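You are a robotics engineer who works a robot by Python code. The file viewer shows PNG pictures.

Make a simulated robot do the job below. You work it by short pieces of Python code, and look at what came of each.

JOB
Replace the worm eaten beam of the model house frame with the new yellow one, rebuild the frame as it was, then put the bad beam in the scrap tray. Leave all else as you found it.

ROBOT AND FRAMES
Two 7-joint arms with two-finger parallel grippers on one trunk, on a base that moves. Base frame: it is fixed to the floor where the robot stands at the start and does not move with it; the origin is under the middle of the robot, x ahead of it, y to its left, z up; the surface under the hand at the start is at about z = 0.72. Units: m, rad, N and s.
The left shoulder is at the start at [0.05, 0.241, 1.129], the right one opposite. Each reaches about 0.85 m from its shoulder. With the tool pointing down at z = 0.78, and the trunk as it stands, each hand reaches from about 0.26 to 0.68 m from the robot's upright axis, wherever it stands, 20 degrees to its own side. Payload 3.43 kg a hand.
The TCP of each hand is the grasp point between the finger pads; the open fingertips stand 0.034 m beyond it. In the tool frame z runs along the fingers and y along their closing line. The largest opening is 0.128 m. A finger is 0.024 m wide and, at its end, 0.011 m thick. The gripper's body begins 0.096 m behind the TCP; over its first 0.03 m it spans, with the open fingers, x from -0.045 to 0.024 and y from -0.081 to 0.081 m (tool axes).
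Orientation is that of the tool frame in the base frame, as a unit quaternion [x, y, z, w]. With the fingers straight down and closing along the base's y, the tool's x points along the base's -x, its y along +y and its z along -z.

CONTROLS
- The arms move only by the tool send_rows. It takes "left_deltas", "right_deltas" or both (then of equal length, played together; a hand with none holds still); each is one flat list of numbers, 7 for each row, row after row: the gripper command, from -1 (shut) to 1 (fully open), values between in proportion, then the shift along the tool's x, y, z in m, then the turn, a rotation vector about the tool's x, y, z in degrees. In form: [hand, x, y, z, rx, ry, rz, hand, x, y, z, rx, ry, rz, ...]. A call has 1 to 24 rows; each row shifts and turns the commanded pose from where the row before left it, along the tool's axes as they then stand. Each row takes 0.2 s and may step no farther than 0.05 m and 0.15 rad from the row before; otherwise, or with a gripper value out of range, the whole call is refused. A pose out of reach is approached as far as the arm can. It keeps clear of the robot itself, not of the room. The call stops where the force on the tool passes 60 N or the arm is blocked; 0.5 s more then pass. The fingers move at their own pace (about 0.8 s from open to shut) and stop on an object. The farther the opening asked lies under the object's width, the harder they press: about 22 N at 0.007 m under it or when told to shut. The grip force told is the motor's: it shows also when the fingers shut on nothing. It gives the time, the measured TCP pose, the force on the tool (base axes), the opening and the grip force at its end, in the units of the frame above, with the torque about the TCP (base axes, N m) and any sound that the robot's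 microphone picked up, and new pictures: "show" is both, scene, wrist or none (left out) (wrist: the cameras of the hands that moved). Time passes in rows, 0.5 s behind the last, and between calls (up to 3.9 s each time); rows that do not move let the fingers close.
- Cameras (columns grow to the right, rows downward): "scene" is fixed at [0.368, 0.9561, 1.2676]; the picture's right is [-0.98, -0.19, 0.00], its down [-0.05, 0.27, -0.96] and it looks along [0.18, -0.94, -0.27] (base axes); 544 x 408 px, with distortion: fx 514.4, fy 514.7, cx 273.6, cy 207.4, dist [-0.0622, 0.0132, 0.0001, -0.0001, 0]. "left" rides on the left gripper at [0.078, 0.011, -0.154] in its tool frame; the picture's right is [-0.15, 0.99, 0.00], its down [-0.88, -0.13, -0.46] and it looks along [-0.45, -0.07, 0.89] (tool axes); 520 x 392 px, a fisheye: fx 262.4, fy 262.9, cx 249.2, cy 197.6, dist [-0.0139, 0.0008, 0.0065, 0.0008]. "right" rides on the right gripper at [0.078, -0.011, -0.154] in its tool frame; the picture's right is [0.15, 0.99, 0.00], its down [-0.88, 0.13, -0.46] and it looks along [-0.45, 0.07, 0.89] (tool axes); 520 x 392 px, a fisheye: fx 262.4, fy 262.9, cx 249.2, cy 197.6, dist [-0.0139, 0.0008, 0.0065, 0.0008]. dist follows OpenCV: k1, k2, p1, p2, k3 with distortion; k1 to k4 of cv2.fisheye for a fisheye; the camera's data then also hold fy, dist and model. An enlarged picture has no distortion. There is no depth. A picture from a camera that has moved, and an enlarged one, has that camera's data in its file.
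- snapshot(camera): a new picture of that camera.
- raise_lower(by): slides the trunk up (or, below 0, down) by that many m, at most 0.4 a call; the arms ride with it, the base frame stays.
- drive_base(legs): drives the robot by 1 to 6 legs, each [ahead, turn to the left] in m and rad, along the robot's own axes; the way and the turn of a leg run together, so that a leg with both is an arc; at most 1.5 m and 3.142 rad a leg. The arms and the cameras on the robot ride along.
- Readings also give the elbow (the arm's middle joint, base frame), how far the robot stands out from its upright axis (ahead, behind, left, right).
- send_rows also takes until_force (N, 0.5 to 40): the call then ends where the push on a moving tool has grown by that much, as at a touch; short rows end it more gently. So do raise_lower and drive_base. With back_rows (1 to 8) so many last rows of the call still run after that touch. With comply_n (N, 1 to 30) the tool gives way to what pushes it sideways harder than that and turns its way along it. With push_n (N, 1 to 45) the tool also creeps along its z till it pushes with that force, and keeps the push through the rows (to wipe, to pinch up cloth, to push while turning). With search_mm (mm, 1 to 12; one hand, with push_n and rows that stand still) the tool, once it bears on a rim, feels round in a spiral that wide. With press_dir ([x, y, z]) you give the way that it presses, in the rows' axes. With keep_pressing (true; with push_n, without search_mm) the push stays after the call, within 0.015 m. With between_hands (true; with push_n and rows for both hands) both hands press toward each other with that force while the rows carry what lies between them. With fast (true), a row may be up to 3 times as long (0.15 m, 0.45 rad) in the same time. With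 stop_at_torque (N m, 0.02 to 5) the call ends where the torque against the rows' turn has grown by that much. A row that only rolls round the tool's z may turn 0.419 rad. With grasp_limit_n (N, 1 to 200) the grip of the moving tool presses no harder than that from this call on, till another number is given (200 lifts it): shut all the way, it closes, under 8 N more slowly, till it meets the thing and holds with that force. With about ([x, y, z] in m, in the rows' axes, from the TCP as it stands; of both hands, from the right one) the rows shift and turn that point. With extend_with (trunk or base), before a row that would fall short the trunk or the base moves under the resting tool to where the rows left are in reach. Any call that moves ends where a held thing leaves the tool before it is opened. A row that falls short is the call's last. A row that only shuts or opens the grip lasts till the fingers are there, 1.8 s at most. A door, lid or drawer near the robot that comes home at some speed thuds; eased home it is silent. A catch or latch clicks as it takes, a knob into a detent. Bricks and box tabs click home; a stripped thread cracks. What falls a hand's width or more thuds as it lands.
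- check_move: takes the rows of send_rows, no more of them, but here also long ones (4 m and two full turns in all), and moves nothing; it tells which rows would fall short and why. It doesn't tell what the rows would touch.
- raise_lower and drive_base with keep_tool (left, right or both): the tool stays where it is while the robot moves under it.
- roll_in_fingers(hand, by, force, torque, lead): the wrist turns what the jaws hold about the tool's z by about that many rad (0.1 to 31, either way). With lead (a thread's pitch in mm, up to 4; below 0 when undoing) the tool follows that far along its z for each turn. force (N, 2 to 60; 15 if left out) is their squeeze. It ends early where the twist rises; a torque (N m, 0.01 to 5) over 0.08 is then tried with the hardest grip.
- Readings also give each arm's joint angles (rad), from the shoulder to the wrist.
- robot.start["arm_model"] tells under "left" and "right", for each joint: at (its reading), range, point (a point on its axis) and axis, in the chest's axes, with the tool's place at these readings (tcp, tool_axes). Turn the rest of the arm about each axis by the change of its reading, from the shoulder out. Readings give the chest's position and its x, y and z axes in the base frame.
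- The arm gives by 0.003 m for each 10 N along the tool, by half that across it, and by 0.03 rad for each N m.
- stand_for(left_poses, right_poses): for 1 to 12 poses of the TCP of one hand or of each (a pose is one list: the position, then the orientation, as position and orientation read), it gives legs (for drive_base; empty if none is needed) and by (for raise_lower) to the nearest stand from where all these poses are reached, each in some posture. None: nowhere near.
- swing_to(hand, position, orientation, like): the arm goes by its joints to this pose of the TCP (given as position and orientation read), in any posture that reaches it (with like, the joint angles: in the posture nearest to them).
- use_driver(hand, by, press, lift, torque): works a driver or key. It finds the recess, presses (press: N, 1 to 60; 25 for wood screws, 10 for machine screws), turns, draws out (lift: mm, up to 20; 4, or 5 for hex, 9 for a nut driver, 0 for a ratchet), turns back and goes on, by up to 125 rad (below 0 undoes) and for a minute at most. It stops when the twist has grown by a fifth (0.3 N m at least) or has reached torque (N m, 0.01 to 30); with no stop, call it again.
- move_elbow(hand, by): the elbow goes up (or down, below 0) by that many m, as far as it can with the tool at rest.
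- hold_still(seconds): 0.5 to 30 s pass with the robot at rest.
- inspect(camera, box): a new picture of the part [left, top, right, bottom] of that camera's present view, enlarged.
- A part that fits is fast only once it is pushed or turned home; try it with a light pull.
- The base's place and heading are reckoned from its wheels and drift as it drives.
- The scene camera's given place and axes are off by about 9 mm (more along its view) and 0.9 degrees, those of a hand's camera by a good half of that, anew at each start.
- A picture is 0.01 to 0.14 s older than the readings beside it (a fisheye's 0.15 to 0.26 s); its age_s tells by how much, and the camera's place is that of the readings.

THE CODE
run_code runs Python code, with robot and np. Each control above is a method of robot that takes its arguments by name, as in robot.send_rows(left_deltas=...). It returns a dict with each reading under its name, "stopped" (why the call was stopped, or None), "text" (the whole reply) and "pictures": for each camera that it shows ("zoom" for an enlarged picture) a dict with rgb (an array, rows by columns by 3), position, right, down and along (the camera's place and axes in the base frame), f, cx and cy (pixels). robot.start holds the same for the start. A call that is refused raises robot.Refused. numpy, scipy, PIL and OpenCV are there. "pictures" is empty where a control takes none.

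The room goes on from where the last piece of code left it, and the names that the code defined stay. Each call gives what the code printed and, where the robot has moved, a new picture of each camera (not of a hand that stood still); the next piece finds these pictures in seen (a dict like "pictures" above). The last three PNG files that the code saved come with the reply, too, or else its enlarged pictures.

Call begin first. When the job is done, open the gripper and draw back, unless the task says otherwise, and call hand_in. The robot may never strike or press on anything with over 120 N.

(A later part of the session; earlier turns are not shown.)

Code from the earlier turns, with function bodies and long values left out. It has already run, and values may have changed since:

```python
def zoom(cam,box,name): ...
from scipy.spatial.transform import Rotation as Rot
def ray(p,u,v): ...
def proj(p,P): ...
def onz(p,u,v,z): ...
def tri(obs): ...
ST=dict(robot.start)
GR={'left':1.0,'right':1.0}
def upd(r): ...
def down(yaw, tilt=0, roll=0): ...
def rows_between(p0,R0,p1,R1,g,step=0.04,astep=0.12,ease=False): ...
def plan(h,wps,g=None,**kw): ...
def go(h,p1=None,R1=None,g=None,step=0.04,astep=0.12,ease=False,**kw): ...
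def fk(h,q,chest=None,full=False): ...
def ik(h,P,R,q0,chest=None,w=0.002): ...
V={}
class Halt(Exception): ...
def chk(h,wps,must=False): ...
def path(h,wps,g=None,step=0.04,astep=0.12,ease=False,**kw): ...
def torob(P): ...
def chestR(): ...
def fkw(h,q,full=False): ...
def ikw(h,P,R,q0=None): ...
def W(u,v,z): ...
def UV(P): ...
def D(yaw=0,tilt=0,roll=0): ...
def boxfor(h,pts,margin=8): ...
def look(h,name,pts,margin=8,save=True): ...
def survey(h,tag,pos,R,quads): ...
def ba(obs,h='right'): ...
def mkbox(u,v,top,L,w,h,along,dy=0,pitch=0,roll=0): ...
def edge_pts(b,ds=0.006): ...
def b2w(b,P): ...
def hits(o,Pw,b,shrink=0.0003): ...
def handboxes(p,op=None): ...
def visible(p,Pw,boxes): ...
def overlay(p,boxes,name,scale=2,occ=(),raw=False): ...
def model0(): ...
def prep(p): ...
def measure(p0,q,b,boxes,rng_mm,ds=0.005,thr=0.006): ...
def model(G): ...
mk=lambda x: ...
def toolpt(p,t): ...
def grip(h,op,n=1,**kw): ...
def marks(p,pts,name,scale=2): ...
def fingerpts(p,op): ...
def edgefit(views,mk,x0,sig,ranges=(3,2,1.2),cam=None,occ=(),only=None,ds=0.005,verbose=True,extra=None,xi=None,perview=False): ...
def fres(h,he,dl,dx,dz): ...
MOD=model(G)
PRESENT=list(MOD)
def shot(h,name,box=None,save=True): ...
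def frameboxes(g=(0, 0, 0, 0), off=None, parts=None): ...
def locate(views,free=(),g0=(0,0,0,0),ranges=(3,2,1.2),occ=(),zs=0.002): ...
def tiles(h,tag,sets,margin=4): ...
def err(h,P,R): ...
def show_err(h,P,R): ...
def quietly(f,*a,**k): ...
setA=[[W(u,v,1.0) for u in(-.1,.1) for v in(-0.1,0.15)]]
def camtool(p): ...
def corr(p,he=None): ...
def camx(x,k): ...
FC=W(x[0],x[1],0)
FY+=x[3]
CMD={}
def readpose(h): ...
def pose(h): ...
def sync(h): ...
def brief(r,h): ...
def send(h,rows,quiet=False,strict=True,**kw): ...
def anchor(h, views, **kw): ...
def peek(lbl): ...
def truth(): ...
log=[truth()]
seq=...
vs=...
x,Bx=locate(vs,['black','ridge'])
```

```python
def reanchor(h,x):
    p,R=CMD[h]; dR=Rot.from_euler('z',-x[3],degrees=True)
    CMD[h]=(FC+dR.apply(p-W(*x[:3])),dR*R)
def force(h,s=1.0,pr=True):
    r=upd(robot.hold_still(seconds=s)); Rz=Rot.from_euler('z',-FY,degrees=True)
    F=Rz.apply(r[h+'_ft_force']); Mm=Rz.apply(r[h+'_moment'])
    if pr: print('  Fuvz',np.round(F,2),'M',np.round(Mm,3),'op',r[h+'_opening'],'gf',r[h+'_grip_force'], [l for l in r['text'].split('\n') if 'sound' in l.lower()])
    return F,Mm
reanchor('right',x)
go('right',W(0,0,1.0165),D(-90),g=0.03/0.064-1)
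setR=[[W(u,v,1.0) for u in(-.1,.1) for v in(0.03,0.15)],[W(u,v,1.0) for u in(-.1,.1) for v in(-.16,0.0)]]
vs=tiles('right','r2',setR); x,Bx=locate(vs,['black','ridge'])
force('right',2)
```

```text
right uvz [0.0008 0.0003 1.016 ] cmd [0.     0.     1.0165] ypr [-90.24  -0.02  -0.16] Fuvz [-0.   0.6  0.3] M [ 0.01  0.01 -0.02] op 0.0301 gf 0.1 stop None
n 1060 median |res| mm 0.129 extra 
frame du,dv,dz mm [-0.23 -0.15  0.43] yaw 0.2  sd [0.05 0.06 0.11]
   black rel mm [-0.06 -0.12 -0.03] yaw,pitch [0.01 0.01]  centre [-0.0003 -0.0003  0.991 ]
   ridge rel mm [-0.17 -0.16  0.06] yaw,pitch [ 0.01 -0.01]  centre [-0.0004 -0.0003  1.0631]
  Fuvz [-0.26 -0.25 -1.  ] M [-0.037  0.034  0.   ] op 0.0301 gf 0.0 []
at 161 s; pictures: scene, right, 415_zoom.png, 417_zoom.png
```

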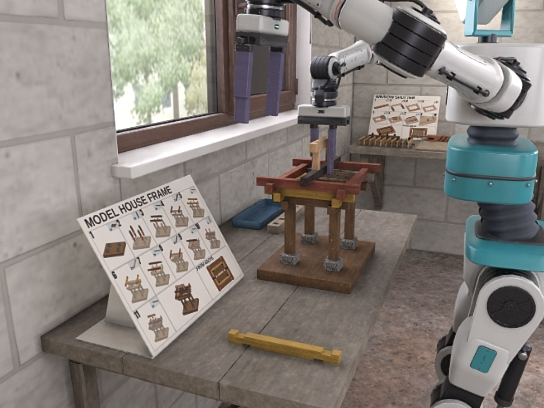

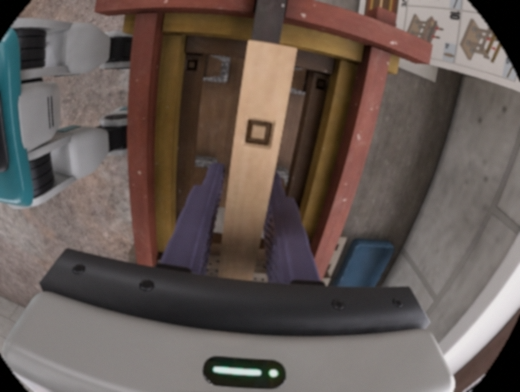

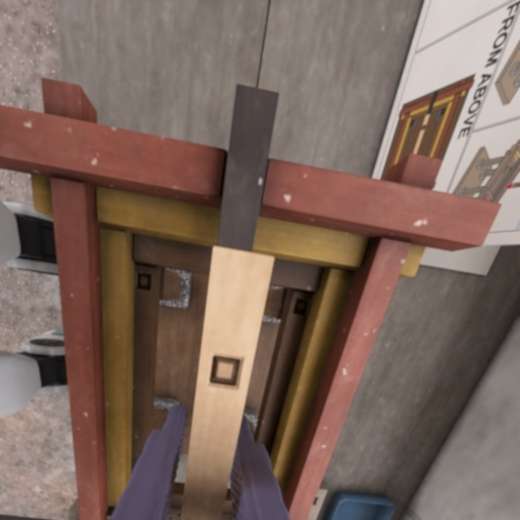

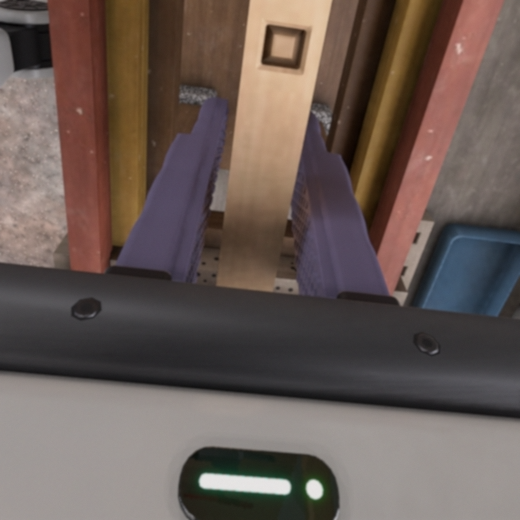

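```python
def close(h,lim=20):
    send(h,[[-1,0,0,0,0,0,0]]*2,grasp_limit_n=5,quiet=True); force(h,1)
    send(h,[[-1,0,0,0,0,0,0]]*2,grasp_limit_n=lim,quiet=True); return force(h,1)
close('right',22)
vs=tiles('right','r3',setR); x,Bx=locate(vs,['black','ridge'])
zoom('scene',[270,100,380,200],'c.png');
```

```text
Fuvz [ 0.51 -0.01  0.3 ] M [ 0.012 -0.008  0.02 ] op 0.0181 gf 5.9 []
  Fuvz [ 0.11  0.53 -0.5 ] M [-0.004 -0.031  0.   ] op 0.0175 gf 21.1 []
n 1149 median |res| mm 0.142 extra 
frame du,dv,dz mm [-0.2  -0.13  0.35] yaw 0.16  sd [0.04 0.07 0.11]
   black rel mm [ 0.13 -0.11 -0.03] yaw,pitch [-0.06  0.01]  centre [-0.0001 -0.0002  0.991 ]
   ridge rel mm [ 0.09 -0.15  0.14] yaw,pitch [-0.05 -0.02]  centre [-0.0001 -0.0003  1.0631]
at 166 s; pictures: scene, right, c.png
```

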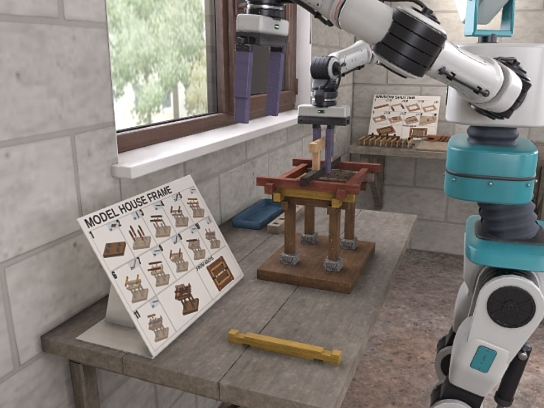

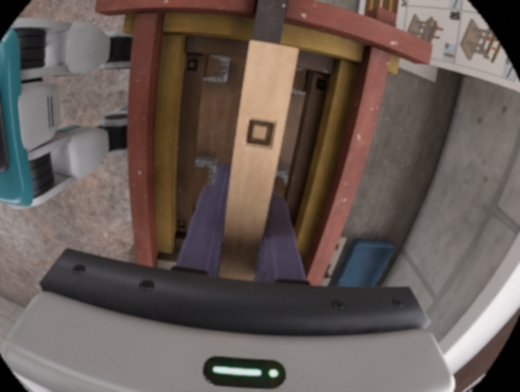

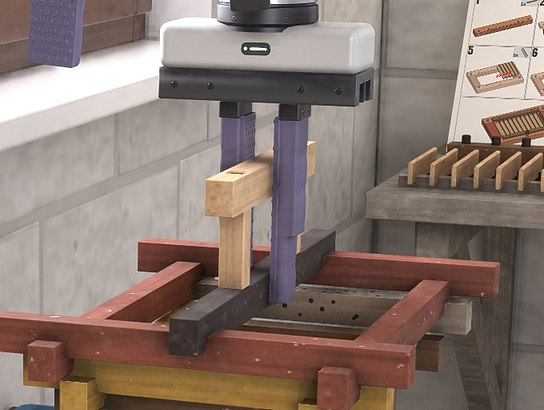

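```python
reanchor('right',x)
def up(h,dz,step=0.002,**kw):
    p,R=pose(h); return go(h,p+[0,0,dz],R,step=step,**kw)
up('right',0.004,0.001,until_force=8); force('right')
zoom('scene',[285,125,365,195],'c.png');
```

```text
right uvz [0.0008 0.0007 1.018 ] cmd [0.0002 0.0001 1.0202] ypr [-90.24  -0.02  -0.16] Fuvz [-0.1  0.3 -1.9] M [ 0.   -0.01  0.01] op 0.0175 gf 22.2 stop None
  Fuvz [ 0.11 -0.59 -1.4 ] M [0.008 0.012 0.01 ] op 0.0175 gf 22.2 []
at 168 s; pictures: scene, c.png
```

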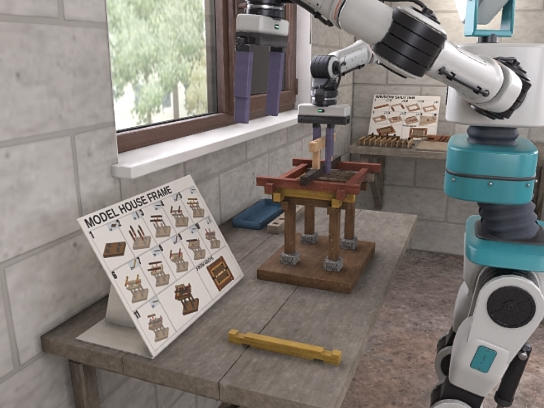

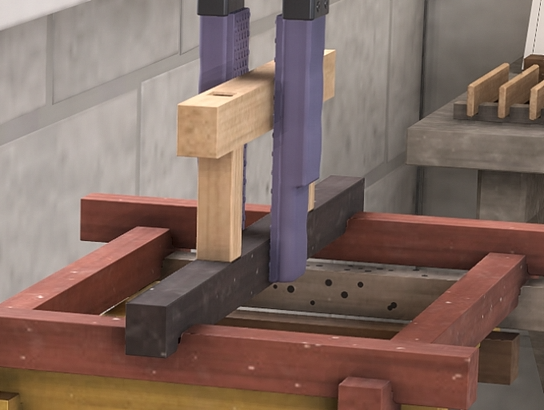

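```python
up('right',0.012,0.002,until_force=6); force('right')
zoom('scene',[285,125,365,195],'b.png')
up('right',0.025,0.005,until_force=6); force('right')
zoom('scene',[255,100,395,215],'c.png');
```

```text
right uvz [0.0003 0.0003 1.0308] cmd [0.0002 0.0001 1.0322] ypr [-90.24  -0.02  -0.16] Fuvz [ 0.4  1.3 -1.8] M [0.   0.03 0.  ] op 0.0175 gf 21.5 stop None
  Fuvz [-0.2  -0.04 -1.4 ] M [-0.024 -0.035  0.   ] op 0.0175 gf 21.5 []
right uvz [0.0021 0.     1.0561] cmd [0.0002 0.0001 1.0572] ypr [-90.24  -0.02  -0.16] Fuvz [-0.2 -0.4 -0.2] M [ 0.03 -0.03 -0.01] op 0.0175 gf 21.6 stop None
  Fuvz [-0.47 -0.19 -0.9 ] M [ 0.004 -0.02   0.   ] op 0.0175 gf 22.2 []
at 173 s; pictures: scene, right, b.png, c.png
```

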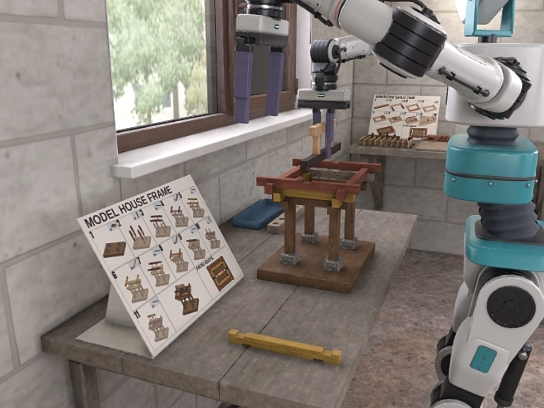

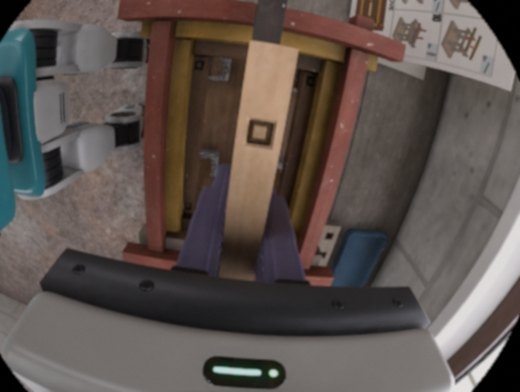

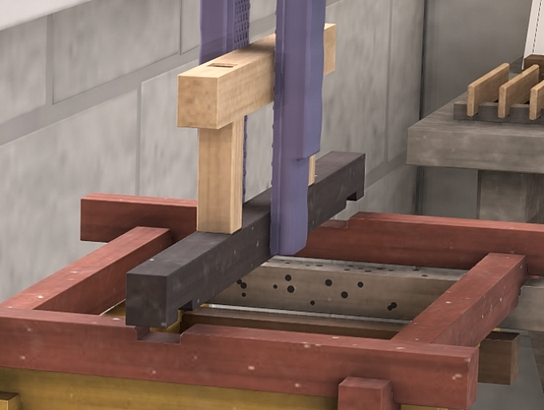

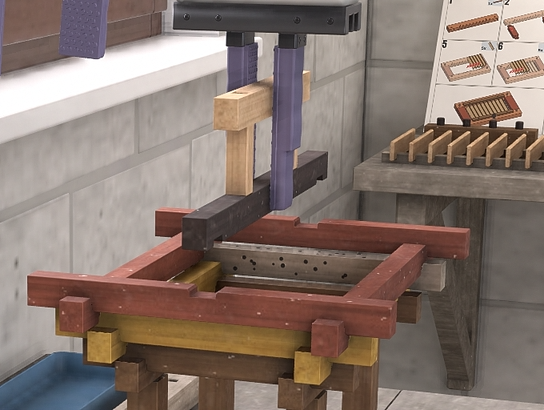

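```python
for k in('ridge','kp1','kp2','black'): PRESENT.remove(k)
path('right',[(W(0,-0.40,1.06),D(-90)),(W(0,-0.50,1.03),D(0)),(W(0,-0.50,0.82),D(0))],step=0.03,astep=0.1,ease=True)
print(ST['right_joint angles'],ST['right_elbow'])
```

```text
right uvz [-0.0018 -0.5003  0.8211] cmd [ 0.   -0.5   0.82] ypr [ 0.15  0.11 -0.01] Fuvz [-0.   0.1 -1.8] M [-0.01 -0.01  0.01] op 0.0175 gf 21.5 stop None
[1.573, 1.189, -2.136, 1.36, -1.44, 1.021, -2.99] [0.1403, -0.848, 1.2135]
at 187 s; pictures: scene, right
```

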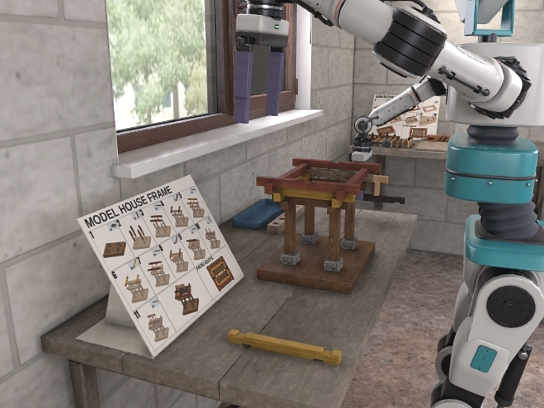

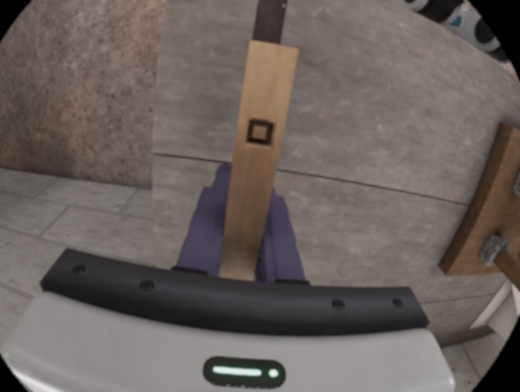

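```python
upd(robot.hold_still(seconds=0.5)); p=corr(shot('right','t',save=False))
for uv in[(153,150),(165,10),(430,22),(490,60)]: print(UV(onz(p,*uv,0.72)))
path('right',[(W(0,-0.49,0.83),D(-90)),(W(0,-0.50,0.82),D(-180))],step=0.03,astep=0.1,ease=True)
print(ST['right_joint angles']); print(chk('right',[(W(0,-0.5,0.74),None)]))
force('right')
```

```text
[ 0.0063 -0.5972  0.72  ]
[-0.1401 -0.5975  0.72  ]
[-0.1942 -0.3243  0.72  ]
[-0.193  -0.2122  0.72  ]
right uvz [-0.0003 -0.4996  0.8189] cmd [ 0.   -0.5   0.82] ypr [-179.96   -0.24   -0.09] Fuvz [ 0.1  0.8 -1.7] M [ 0.01 -0.01  0.  ] op 0.0175 gf 21.7 stop None
[1.508, 1.182, -2.077, 1.335, -1.449, 1.019, 0.145]
True
  Fuvz [-0.8   0.46 -1.3 ] M [-0.026 -0.025  0.01 ] op 0.0175 gf 21.5 []
at 200 s; pictures: scene, right
```

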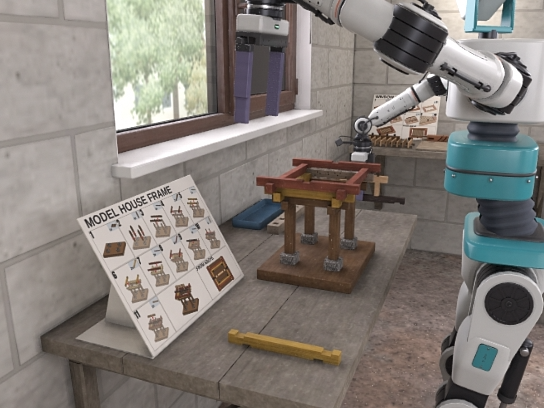

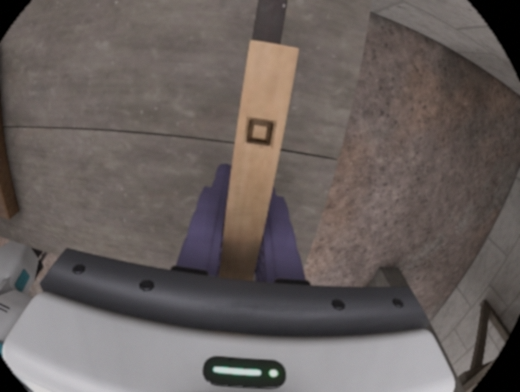

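```python
go('right',W(0,-0.5,0.775),D(-180),step=0.005,until_force=3)
r=go('right',W(0,-0.5,0.745),D(-180),step=0.001,until_force=3); force('right'); print(r['text'])
```

```text
right uvz [ 0.0006 -0.5022  0.7744] cmd [ 0.    -0.5    0.775] ypr [-179.96   -0.24   -0.09] Fuvz [ 0.1  0.2 -2.7] M [-0.02 -0.   -0.05] op 0.0175 gf 21.6 stop None
right uvz [-0.0001 -0.4994  0.7565] cmd [-0.0018 -0.4997  0.756 ] ypr [179.92  -0.01  -0.11] Fuvz [-0.2 -0.   0.5] M [-0.02 -0.06 -0.03] op 0.0175 gf 21.4 stop stopped in row 21 (right hand): the force on the tool changed by as much as was asked; the commanded pose now lies on the row's line, as far along as the tool got
  Fuvz [ 0.44  0.39 -0.7 ] M [-0.034 -0.037 -0.01 ] op 0.0175 gf 21.5 []
clock: 206.7
left_position: [0.5656, 0.0351, 1.2002]
left_orientation: [0.094, 0.995, -0.005, 0.042]
left_ft_force: [0.6, -0.2, -0.3]
left_moment: [0.0, -0.02, -0.02]
left_opening: 0.1279
left_grip_force: 0.0
left_joint angles: [2.046, 1.103, -1.546, 1.484, -1.417, 1.955, -2.754]
left_elbow: [0.3128, 0.1726, 1.2981]
right_position: [0.3953, -0.8733, 0.7565]
right_orientation: [0.996, -0.092, 0.0, -0.001]
right_ft_force: [-0.2, 0.0, 0.5]
right_moment: [-0.03, -0.06, -0.03]
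right_opening: 0.0175
right_grip_force: 21.4
right_joint angles: [1.386, 1.072, -2.143, 1.197, -1.353, 0.859, 0.089]
right_elbow: [0.1685, -0.8327, 1.186]
right joints allow a turn about the tool's z of: [2.967, -3.142]
trunk travel left (down, up): [-0.397, 0.004]
robot x, y, heading: [0.045, -0.3019, -0.16]
stands out: [0.54, 0.28, 0.567, 0.574]
chest position: [0.0431, -0.3012, 1.2259]
chest axes: [[0.9868, -0.162, 0.0], [0.162, 0.9868, 0.0], [0.0, 0.0, 1.0]]
stopped in row 21 (right hand): the force on the tool changed by as much as was asked; the commanded pose now lies on the row's line, as far along as the tool got
at 208 s; pictures: scene, right
```

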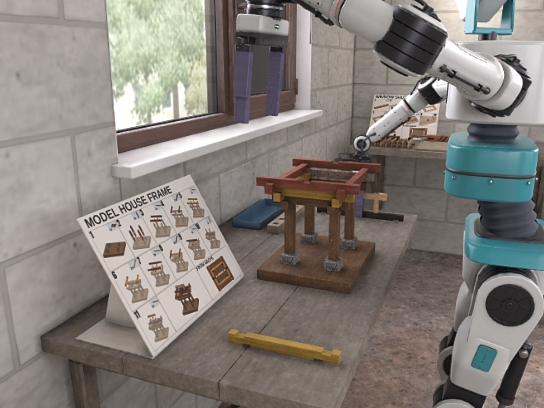

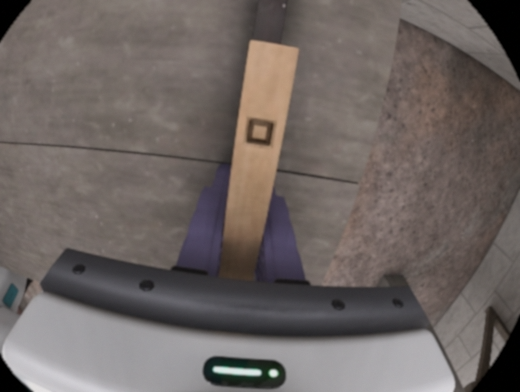

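```python
PARK={'roof':(W(0,-0.5,0.756),D(-180))}
def release(h,op=0.04):
    grip(h,0.024,2,quiet=True); return grip(h,op,2)
release('right',0.046); force('right')
up('right',0.12,0.01,until_force=3)
```

```text
right uvz [-0.0008 -0.4986  0.7561] cmd [-0.0018 -0.4997  0.756 ] ypr [179.92  -0.01  -0.11] Fuvz [-0.2 -0.9 -0.1] M [ 0.02 -0.02  0.02] op 0.0458 gf 0.0 stop None
  Fuvz [-0.63 -0.42 -0.9 ] M [ 0.004 -0.02  -0.01 ] op 0.0458 gf 0.0 []
right uvz [-0.0007 -0.4997  0.8771] cmd [-0.0018 -0.4997  0.876 ] ypr [179.92  -0.01  -0.11] Fuvz [-0.1 -0.1 -0.3] M [0.03 0.01 0.03] op 0.0458 gf 0.0 stop None
at 216 s; pictures: scene, right
```

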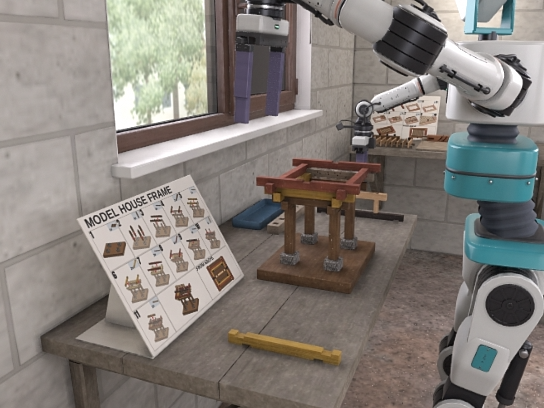

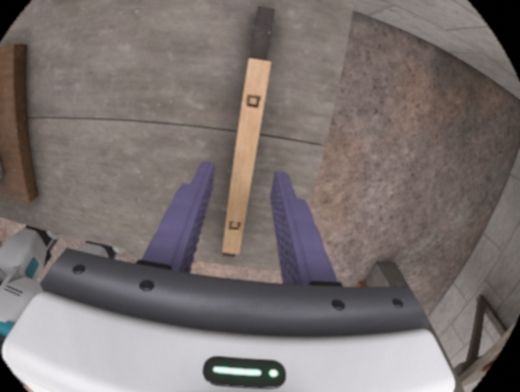

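```python
BOXES=[[170,0,350,140],[150,110,350,270],[60,0,440,250]]
def views3(h,tag='t',boxes=None):
    upd(robot.hold_still(seconds=0.7)); out=[]
    for i,b in enumerate(boxes or BOXES):
        shot(h,tag+'abcdef'[i],b,save=False); out.append(tag+'abcdef'[i])
    return out
def ov(vs,Bx,scale=1.5,n=3):
    for k,nm in zip(vs[:n],'abc'): overlay(V[k],list(Bx.values()),nm+'.png',scale)
def gpose(part,yaw,dz=0,du=0,dv=0):
    m=MOD[part]; return W(m[0]+du,m[1]+dv,m[2]+0.016+dz),D(yaw)
path('right',[(W(0,-0.42,1.07),D(-180)),gpose('rc1',-180,0.06)],g=0.04/0.064-1,ease=True)
vs=views3('right'); x,Bx=locate(vs,['rc1'],ranges=(4,2,1.2)); ov(vs,Bx)
```

```text
right uvz [ 0.0006 -0.1334  1.0643] cmd [ 0.     -0.135   1.0651] ypr [-179.96   -0.11    0.01] Fuvz [ 0.3 -0.5 -0.1] M [-0.01 -0.    0.01] op 0.0396 gf 0.1 stop None
n 1315 median |res| mm 0.247 extra 
frame du,dv,dz mm [ 0.02 -1.54 -0.45] yaw -0.13  sd [0.06 0.1  0.12]
   rc1 rel mm [ 0.27 -0.02 -0.2 ] yaw,pitch [0.03 0.01]  centre [-0.     -0.1366  0.978 ]
at 222 s; pictures: scene, right, a.png, b.png, c.png
```

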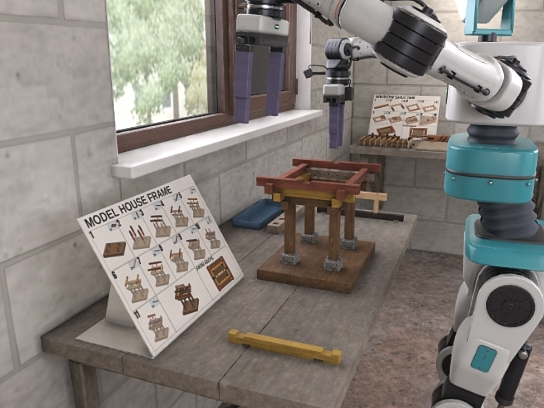

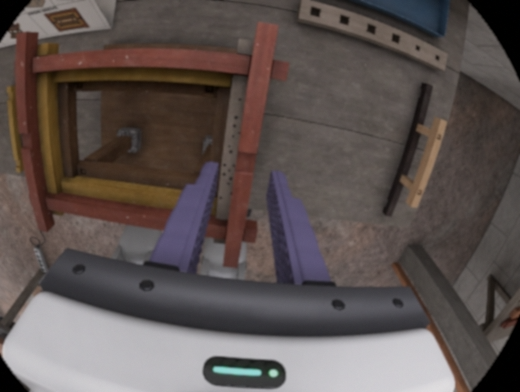

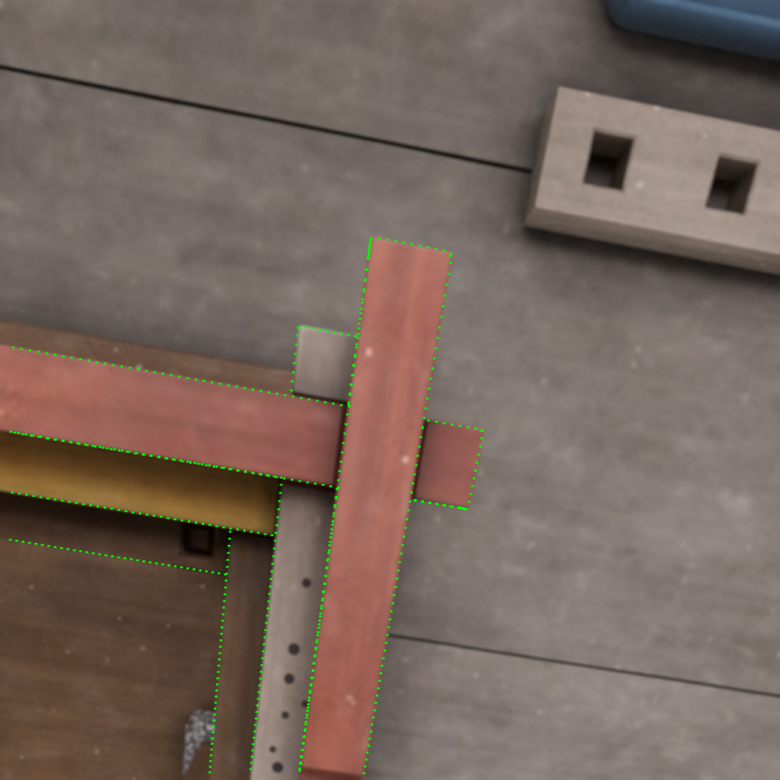

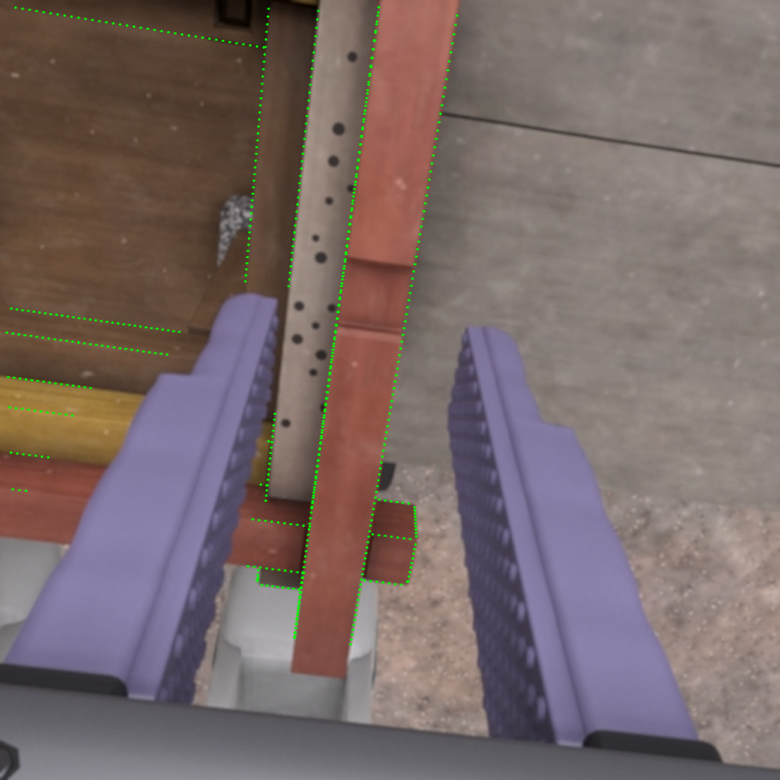

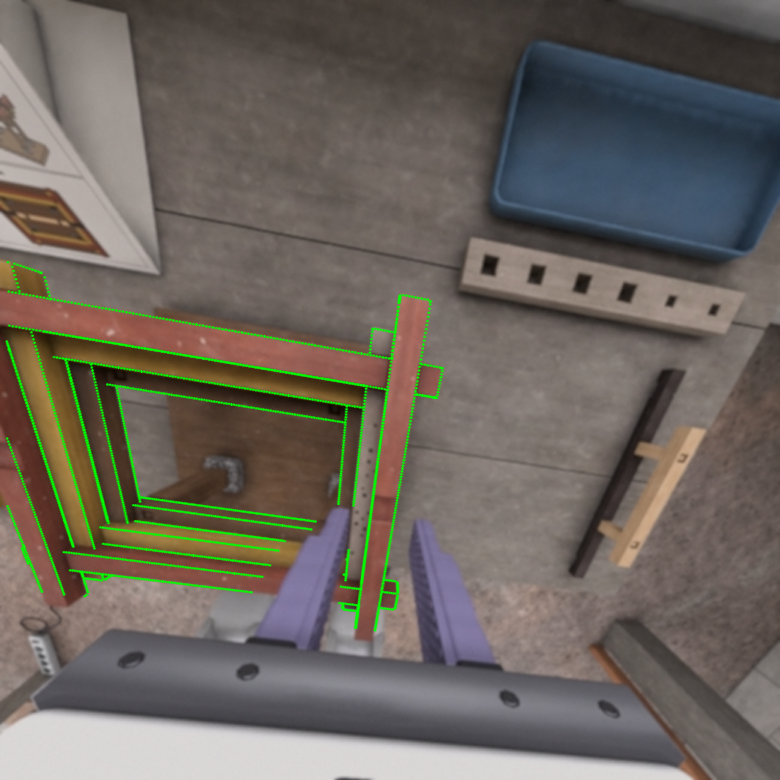

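```python
INH={}
def rel(h,b):
    p,R=pose(h); return dict(c=R.inv().apply(b['c']-p),R=R.inv()*b['R'],s=b['s'])
def world(h,b,pr=None):
    p,R=pr or pose(h); return dict(c=p+R.apply(b['c']),R=R*b['R'],s=b['s'])
def relinfo(b):
    ax=b['R'].apply([1,0,0]); ax=ax*np.sign(ax[0]); upv=b['R'].apply([0,0,1])
    return 'in tool: c mm %s yaw %.2f pitch %.2f roll %.2f'%(np.round(b['c']*1000,2),np.degrees(ax[1]),np.degrees(ax[2]),np.degrees(upv[1]))
def approach(h,part,yaw,x):
    reanchor(h,x)
    P,R=gpose(part,yaw)
    go(h,P+[0,0,0.03],R,step=0.015,quiet=True)
    r=go(h,P,R,step=0.005,until_force=4,quiet=True)
    if r['stopped']: raise Halt('touch')
    for i in range(4):
        vs=views3(h); x,Bx=quietly(locate,vs,[part]); b=rel(h,Bx[part]); print(relinfo(b))
        if abs(b['c'][1])<0.00045 and abs(b['c'][0])<0.001 and abs(b['c'][2]-0.0265)<0.0012: break
        if np.abs(b['c']-[0,0,0.0265]).max()>0.004: raise Halt('far off')
        send(h,[[GR[h],b['c'][0],b['c'][1],b['c'][2]-0.0265,0,0,0]],quiet=True)
    return vs,x,Bx
def take(h,part):
    close(h,22)
    vs=views3(h); x,Bx=locate(vs,[part]); INH[part]=rel(h,Bx[part]); print(relinfo(INH[part]))
    reanchor(h,x)
    r=up(h,0.012,0.0015,until_force=5); F,_=force(h)
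    if r['stopped']: raise Halt('stuck')
    up(h,0.03,0.01,quiet=True); PRESENT.remove(part)
    return vs,x,Bx
vs,x,Bx=approach('right','rc1',-180,x); ov(vs,Bx,n=2)
zoom('scene',[290,130,390,205],'c.png');
```

```text
in tool: c mm [ 0.48 -2.04 26.5 ] yaw 0.13 pitch 0.02 roll 0.00
in tool: c mm [ 0.37 -0.65 26.18] yaw 0.15 pitch 0.03 roll 0.00
in tool: c mm [-0.23  0.72 26.18] yaw 0.12 pitch 0.02 roll 0.00
in tool: c mm [-0.22  0.72 26.2 ] yaw 0.13 pitch 0.02 roll 0.00
at 229 s; pictures: scene, right, a.png, b.png, c.png
```

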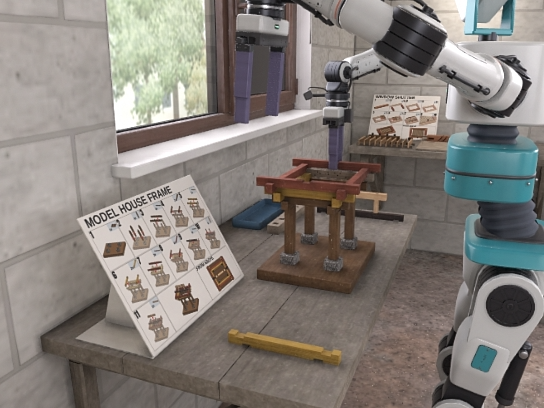

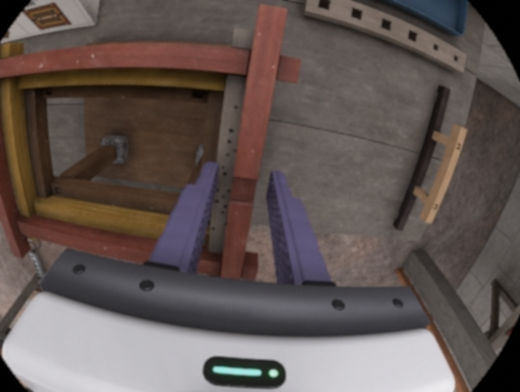

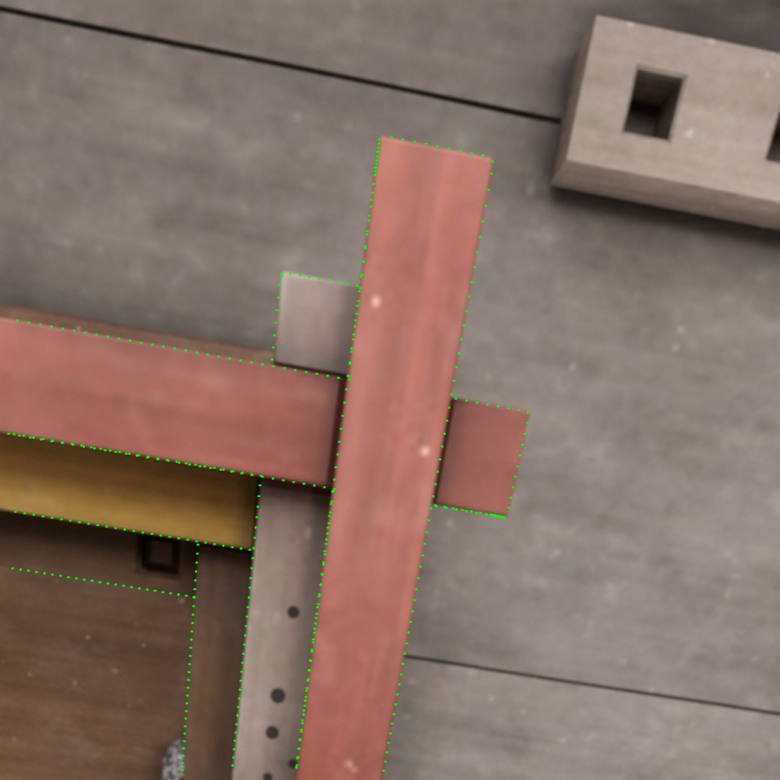

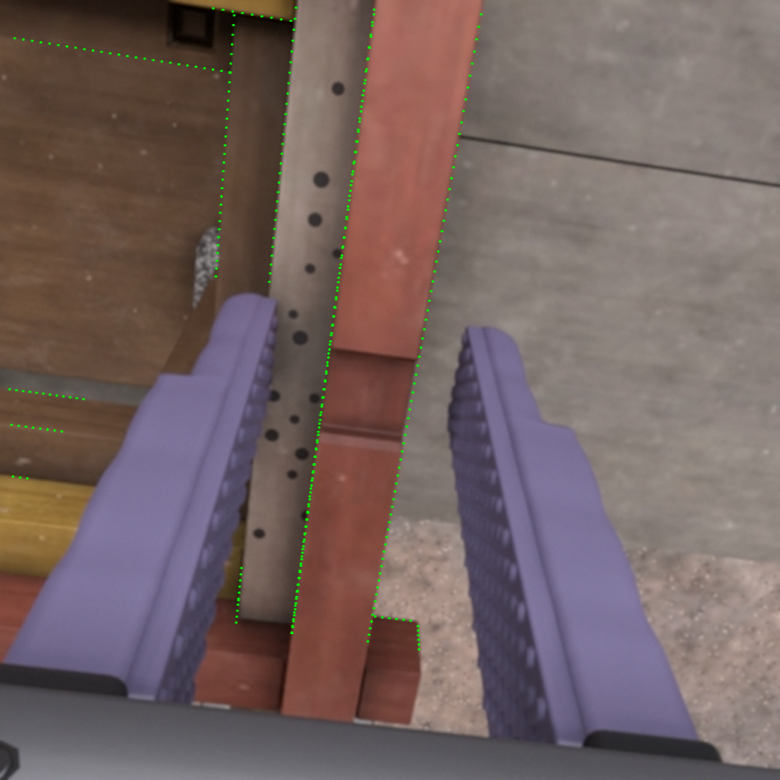

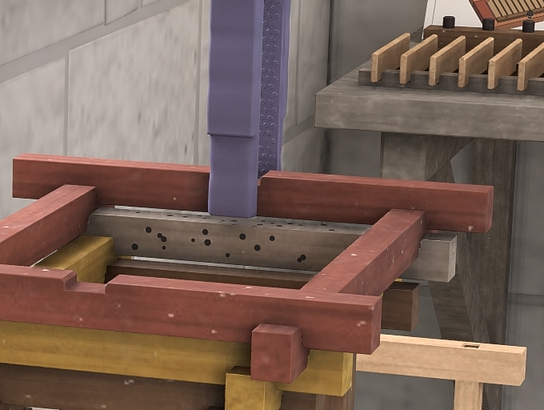

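```python
def center(h,getrel,tol=0.0004,n=6):
    for i in range(n):
        b=getrel(); print(relinfo(b)); c=b['c']
        if (abs(c[1])<tol and abs(c[0])<0.003 and abs(c[2]-0.0265)<0.0012) or i==n-1: return b
        if np.abs(c-[0,0,0.0265]).max()>0.005: raise Halt('far off')
        dx=c[0] if i<2 else (0.0014 if i%2==0 else -0.0028)
        send(h,[[GR[h],dx,c[1],(c[2]-0.0265) if abs(c[2]-0.0265)>0.0008 else 0,0,0,0]],quiet=True)
def inframe(h,part):
    def f():
        vs=views3(h); x,Bx=quietly(locate,vs,[part]); b=rel(h,Bx[part]); reanchor(h,x); return b
    return f
b=center('right',inframe('right','rc1'))
zoom('scene',[290,130,390,205],'c.png');
```

```text
in tool: c mm [-0.21  0.69 26.22] yaw 0.12 pitch 0.03 roll 0.00
in tool: c mm [-0.62 -0.3  26.22] yaw 0.13 pitch 0.03 roll 0.00
at 231 s; pictures: scene, c.png
```

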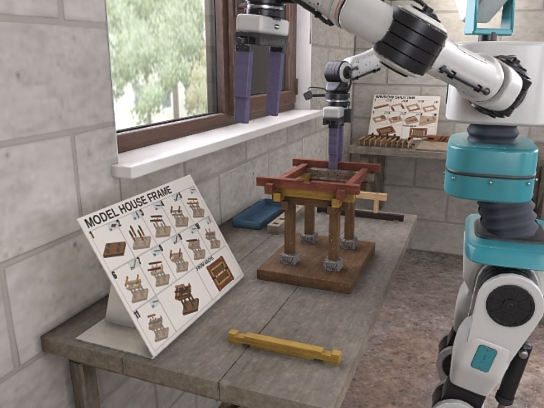

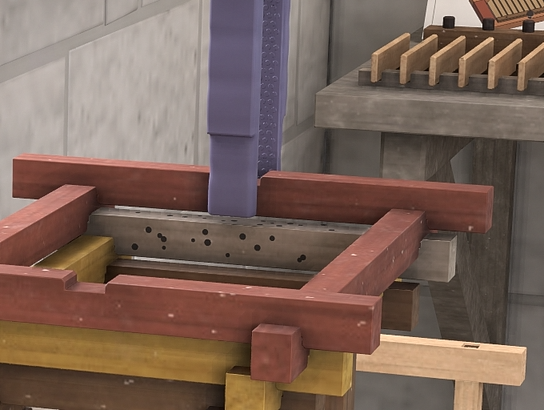

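```python
vs,x,Bx=take('right','rc1')
zoom('scene',[255,110,395,215],'c.png');
```

```text
Fuvz [0.44 0.39 0.2 ] M [-0.031  0.004  0.01 ] op 0.0179 gf 5.2 []
  Fuvz [ 0.01  0.51 -0.1 ] M [-0.026 -0.025 -0.01 ] op 0.0173 gf 21.6 []
n 831 median |res| mm 0.237 extra 
frame du,dv,dz mm [-0.01 -0.   -0.06] yaw 0.01  sd [0.07 0.12 0.14]
   rc1 rel mm [ 0.2  -0.14 -0.15] yaw,pitch [0.06 0.02]  centre [ 0.0002 -0.1351  0.9784]
in tool: c mm [-0.6  -0.09 26.24] yaw 0.06 pitch 0.02 roll 0.00
right uvz [-0.0007 -0.1365  1.018 ] cmd [ 0.0008 -0.1352  1.0167] ypr [-179.96   -0.11    0.01] Fuvz [-0.1 -0.1 -1. ] M [-0.01 -0.   -0.01] op 0.0173 gf 21.8 stop None
  Fuvz [-0.66 -0.83 -1.  ] M [ 0.004  0.031 -0.02 ] op 0.0173 gf 21.5 []
at 241 s; pictures: scene, right, c.png
```

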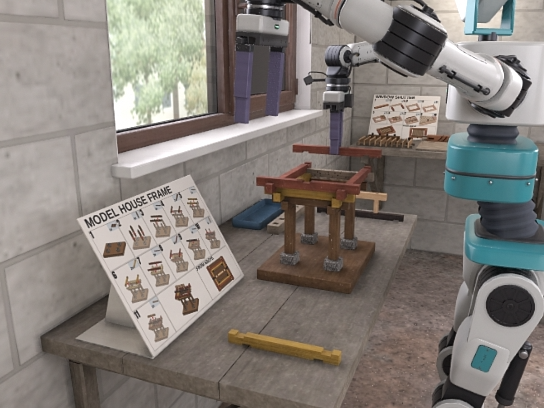

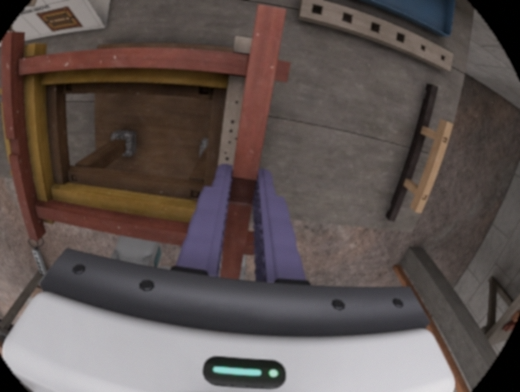

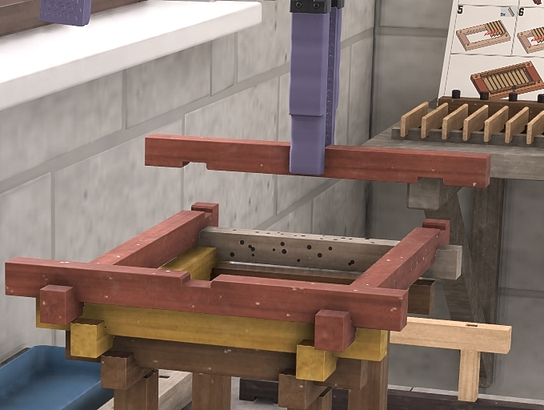

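```python
def park(h,part,v,yaw,u=0.0,via=None):
    z=pose(h)[0][2]
    wps=(via or [])+[(W(u,v,z),D(yaw)),(W(u,v,0.80),D(yaw))]
    path(h,wps,step=0.04,astep=0.12,ease=True,quiet=True)
    zc=0.72+0.0105+INH[part]['c'][2]
    r=go(h,W(u,v,zc+0.006),D(yaw),step=0.005,until_force=3,quiet=True)
    if r['stopped']: raise Halt('early touch')
    r=go(h,W(u,v,zc-0.004),D(yaw),step=0.001,until_force=2.5)
    if not r['stopped']: raise Halt('no touch')
    PARK[part]=(W(u,v,zc),D(yaw))
    release(h,0.036); up(h,0.03,0.01,quiet=True); up(h,0.07,0.03,quiet=True)
park('right','rc1',-0.435,-180)
path('right',[(W(0,-0.40,1.07),D(-180)),gpose('rc2',-180,0.06)],g=0.04/0.064-1,ease=True); print(ST['right_joint angles'])
vs=views3('right'); x,Bx=locate(vs,['rc2'],ranges=(4,2,1.2)); ov(vs[2:],Bx)
```

```text
right uvz [-0.0019 -0.4369  0.7571] cmd [-0.0024 -0.436   0.7567] ypr [-179.96   -0.23    0.02] Fuvz [-0.4  0.6  0.7] M [-0.01 -0.08 -0.01] op 0.0173 gf 21.7 stop stopped in row 10 (right hand): the force on the tool changed by as much as was asked; the commanded pose now lies on the row's line, as far along as the tool got
right uvz [-0.002  -0.4369  0.7571] cmd [-0.0024 -0.436   0.7567] ypr [-179.96   -0.23    0.02] Fuvz [-0.4  0.2  0.6] M [0.01 0.04 0.01] op 0.0355 gf 0.0 stop None
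right uvz [0.0023 0.1347 1.065 ] cmd [0.     0.135  1.0651] ypr [179.92  -0.11   0.01] Fuvz [ 0.4 -0.1  0.5] M [-0.03 -0.01  0.  ] op 0.0397 gf 0.0 stop None
[1.881, -0.244, -1.765, 1.014, -1.171, 1.511, 1.236]
n 1416 median |res| mm 0.221 extra 
frame du,dv,dz mm [-1.08 -1.21 -0.72] yaw -0.14  sd [0.05 0.09 0.14]
   rc2 rel mm [ 0.17  0.54 -0.03] yaw,pitch [0.05 0.  ]  centre [-0.0006  0.1343  0.9779]
at 264 s; pictures: scene, right, a.png
```

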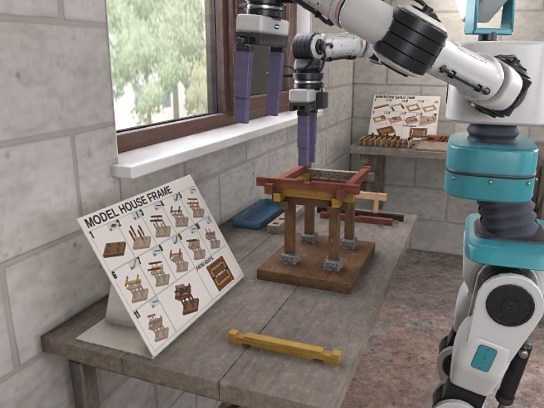

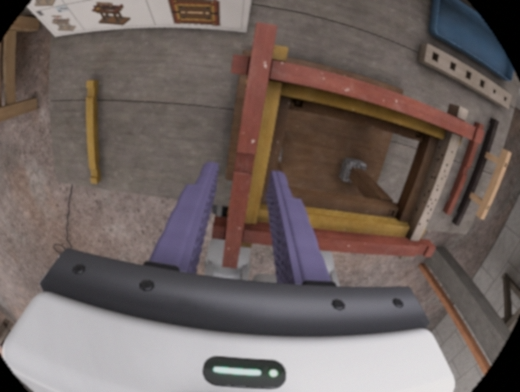

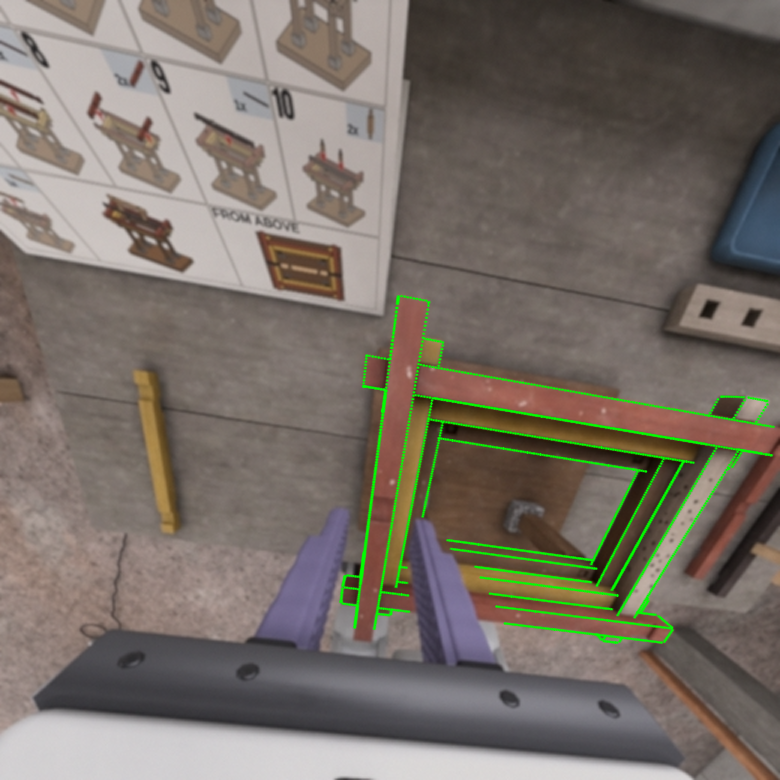

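```python
def approach(h,part,yaw,x,dz=0):
    reanchor(h,x)
    P,R=gpose(part,yaw,dz)
    go(h,P+[0,0,0.03],R,step=0.015,quiet=True)
    r=go(h,P,R,step=0.005,until_force=4,quiet=True)
    if r['stopped']: raise Halt('touch')
    return center(h,inframe(h,part))
b=approach('right','rc2',-180,x)
if abs(b['c'][1])<0.0006:
    vs,x,Bx=take('right','rc2')
zoom('scene',[245,110,385,215],'c.png');
```

```text
in tool: c mm [ 0.2  -1.06 25.47] yaw -0.35 pitch 0.00 roll -0.00
in tool: c mm [-0.4   0.14 26.52] yaw -0.31 pitch 0.01 roll -0.00
  Fuvz [-0.63  0.09 -0.5 ] M [-0.027  0.036  0.05 ] op 0.0179 gf 5.0 []
  Fuvz [ 0.11 -0.59  0.  ] M [-0.021  0.006 -0.03 ] op 0.0179 gf 21.5 []
n 943 median |res| mm 0.186 extra 
frame du,dv,dz mm [-0.16  0.03 -0.11] yaw -0.09  sd [0.06 0.13 0.14]
   rc2 rel mm [ 0.29  0.54 -0.06] yaw,pitch [-0.08 -0.01]  centre [0.0003 0.1356 0.9785]
in tool: c mm [-0.3   0.16 26.7 ] yaw -0.18 pitch -0.01 roll 0.00
right uvz [0.0007 0.1353 1.0159] cmd [0.0006 0.1357 1.0173] ypr [179.58  -0.11   0.01] Fuvz [-1.   0.5  0. ] M [ 0.03  0.01 -0.02] op 0.0179 gf 21.9 stop None
  Fuvz [ 0.17  0.74 -0.4 ] M [0.026 0.025 0.   ] op 0.0179 gf 21.6 []
at 278 s; pictures: scene, right, c.png
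```

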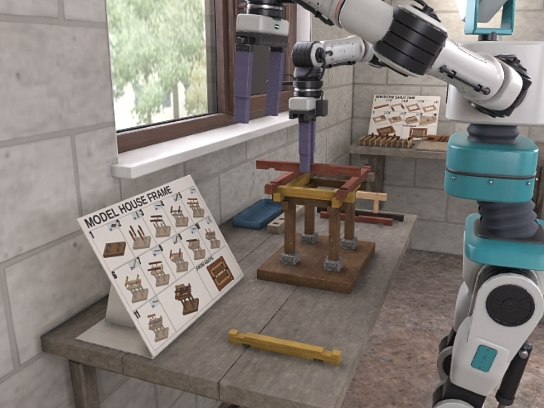

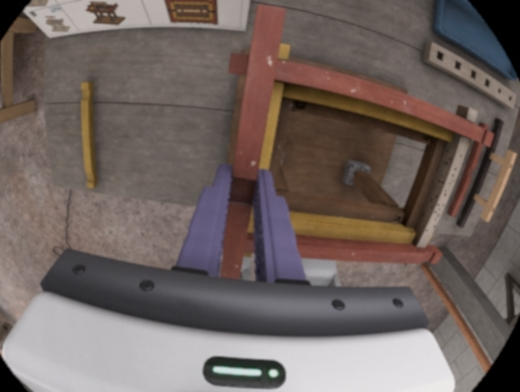

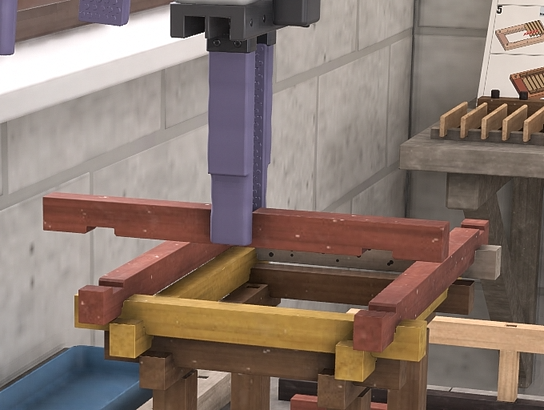

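```python
park('right','rc2',-0.385,-180)
path('right',[(W(0,-0.36,1.06),D(-180)),gpose('rlf',-90,0.06)],g=0.04/0.064-1,ease=True); print(ST['right_joint angles'])
vs=views3('right'); x,Bx=locate(vs,['rlf'],ranges=(4,2,1.2)); ov(vs[2:],Bx)
```

```text
right uvz [-0.0001 -0.3863  0.7556] cmd [ 0.     -0.386   0.7556] ypr [179.57  -0.11   0.01] Fuvz [-1.5 -0.2 -0.5] M [ 0.01 -0.06  0.01] op 0.0179 gf 22.6 stop stopped in row 9 (right hand): the force on the tool changed by as much as was asked; the commanded pose now lies on the row's line, as far along as the tool got
right uvz [-0.     -0.3864  0.7556] cmd [ 0.     -0.386   0.7556] ypr [-179.96   -0.1     0.12] Fuvz [-0.   0.6  0. ] M [-0.02 -0.02 -0.01] op 0.0358 gf 0.0 stop None
right uvz [ 0.0878 -0.0004  1.0535] cmd [0.09   0.     1.0531] ypr [-89.75  -0.06   0.25] Fuvz [0.4 0.2 0.2] M [ 0.01  0.   -0.03] op 0.0395 gf 0.0 stop None
[1.791, 0.094, -1.719, 1.098, -1.323, 1.557, -0.567]
n 1167 median |res| mm 0.229 extra 
frame du,dv,dz mm [ 3.39  0.79 -0.3 ] yaw -0.36  sd [0.09 0.07 0.16]
   rlf rel mm [0.07 0.04 0.12] yaw,pitch [-0.04 -0.01]  centre [0.0935 0.0003 0.9665]
at 302 s; pictures: scene, right, a.png
```

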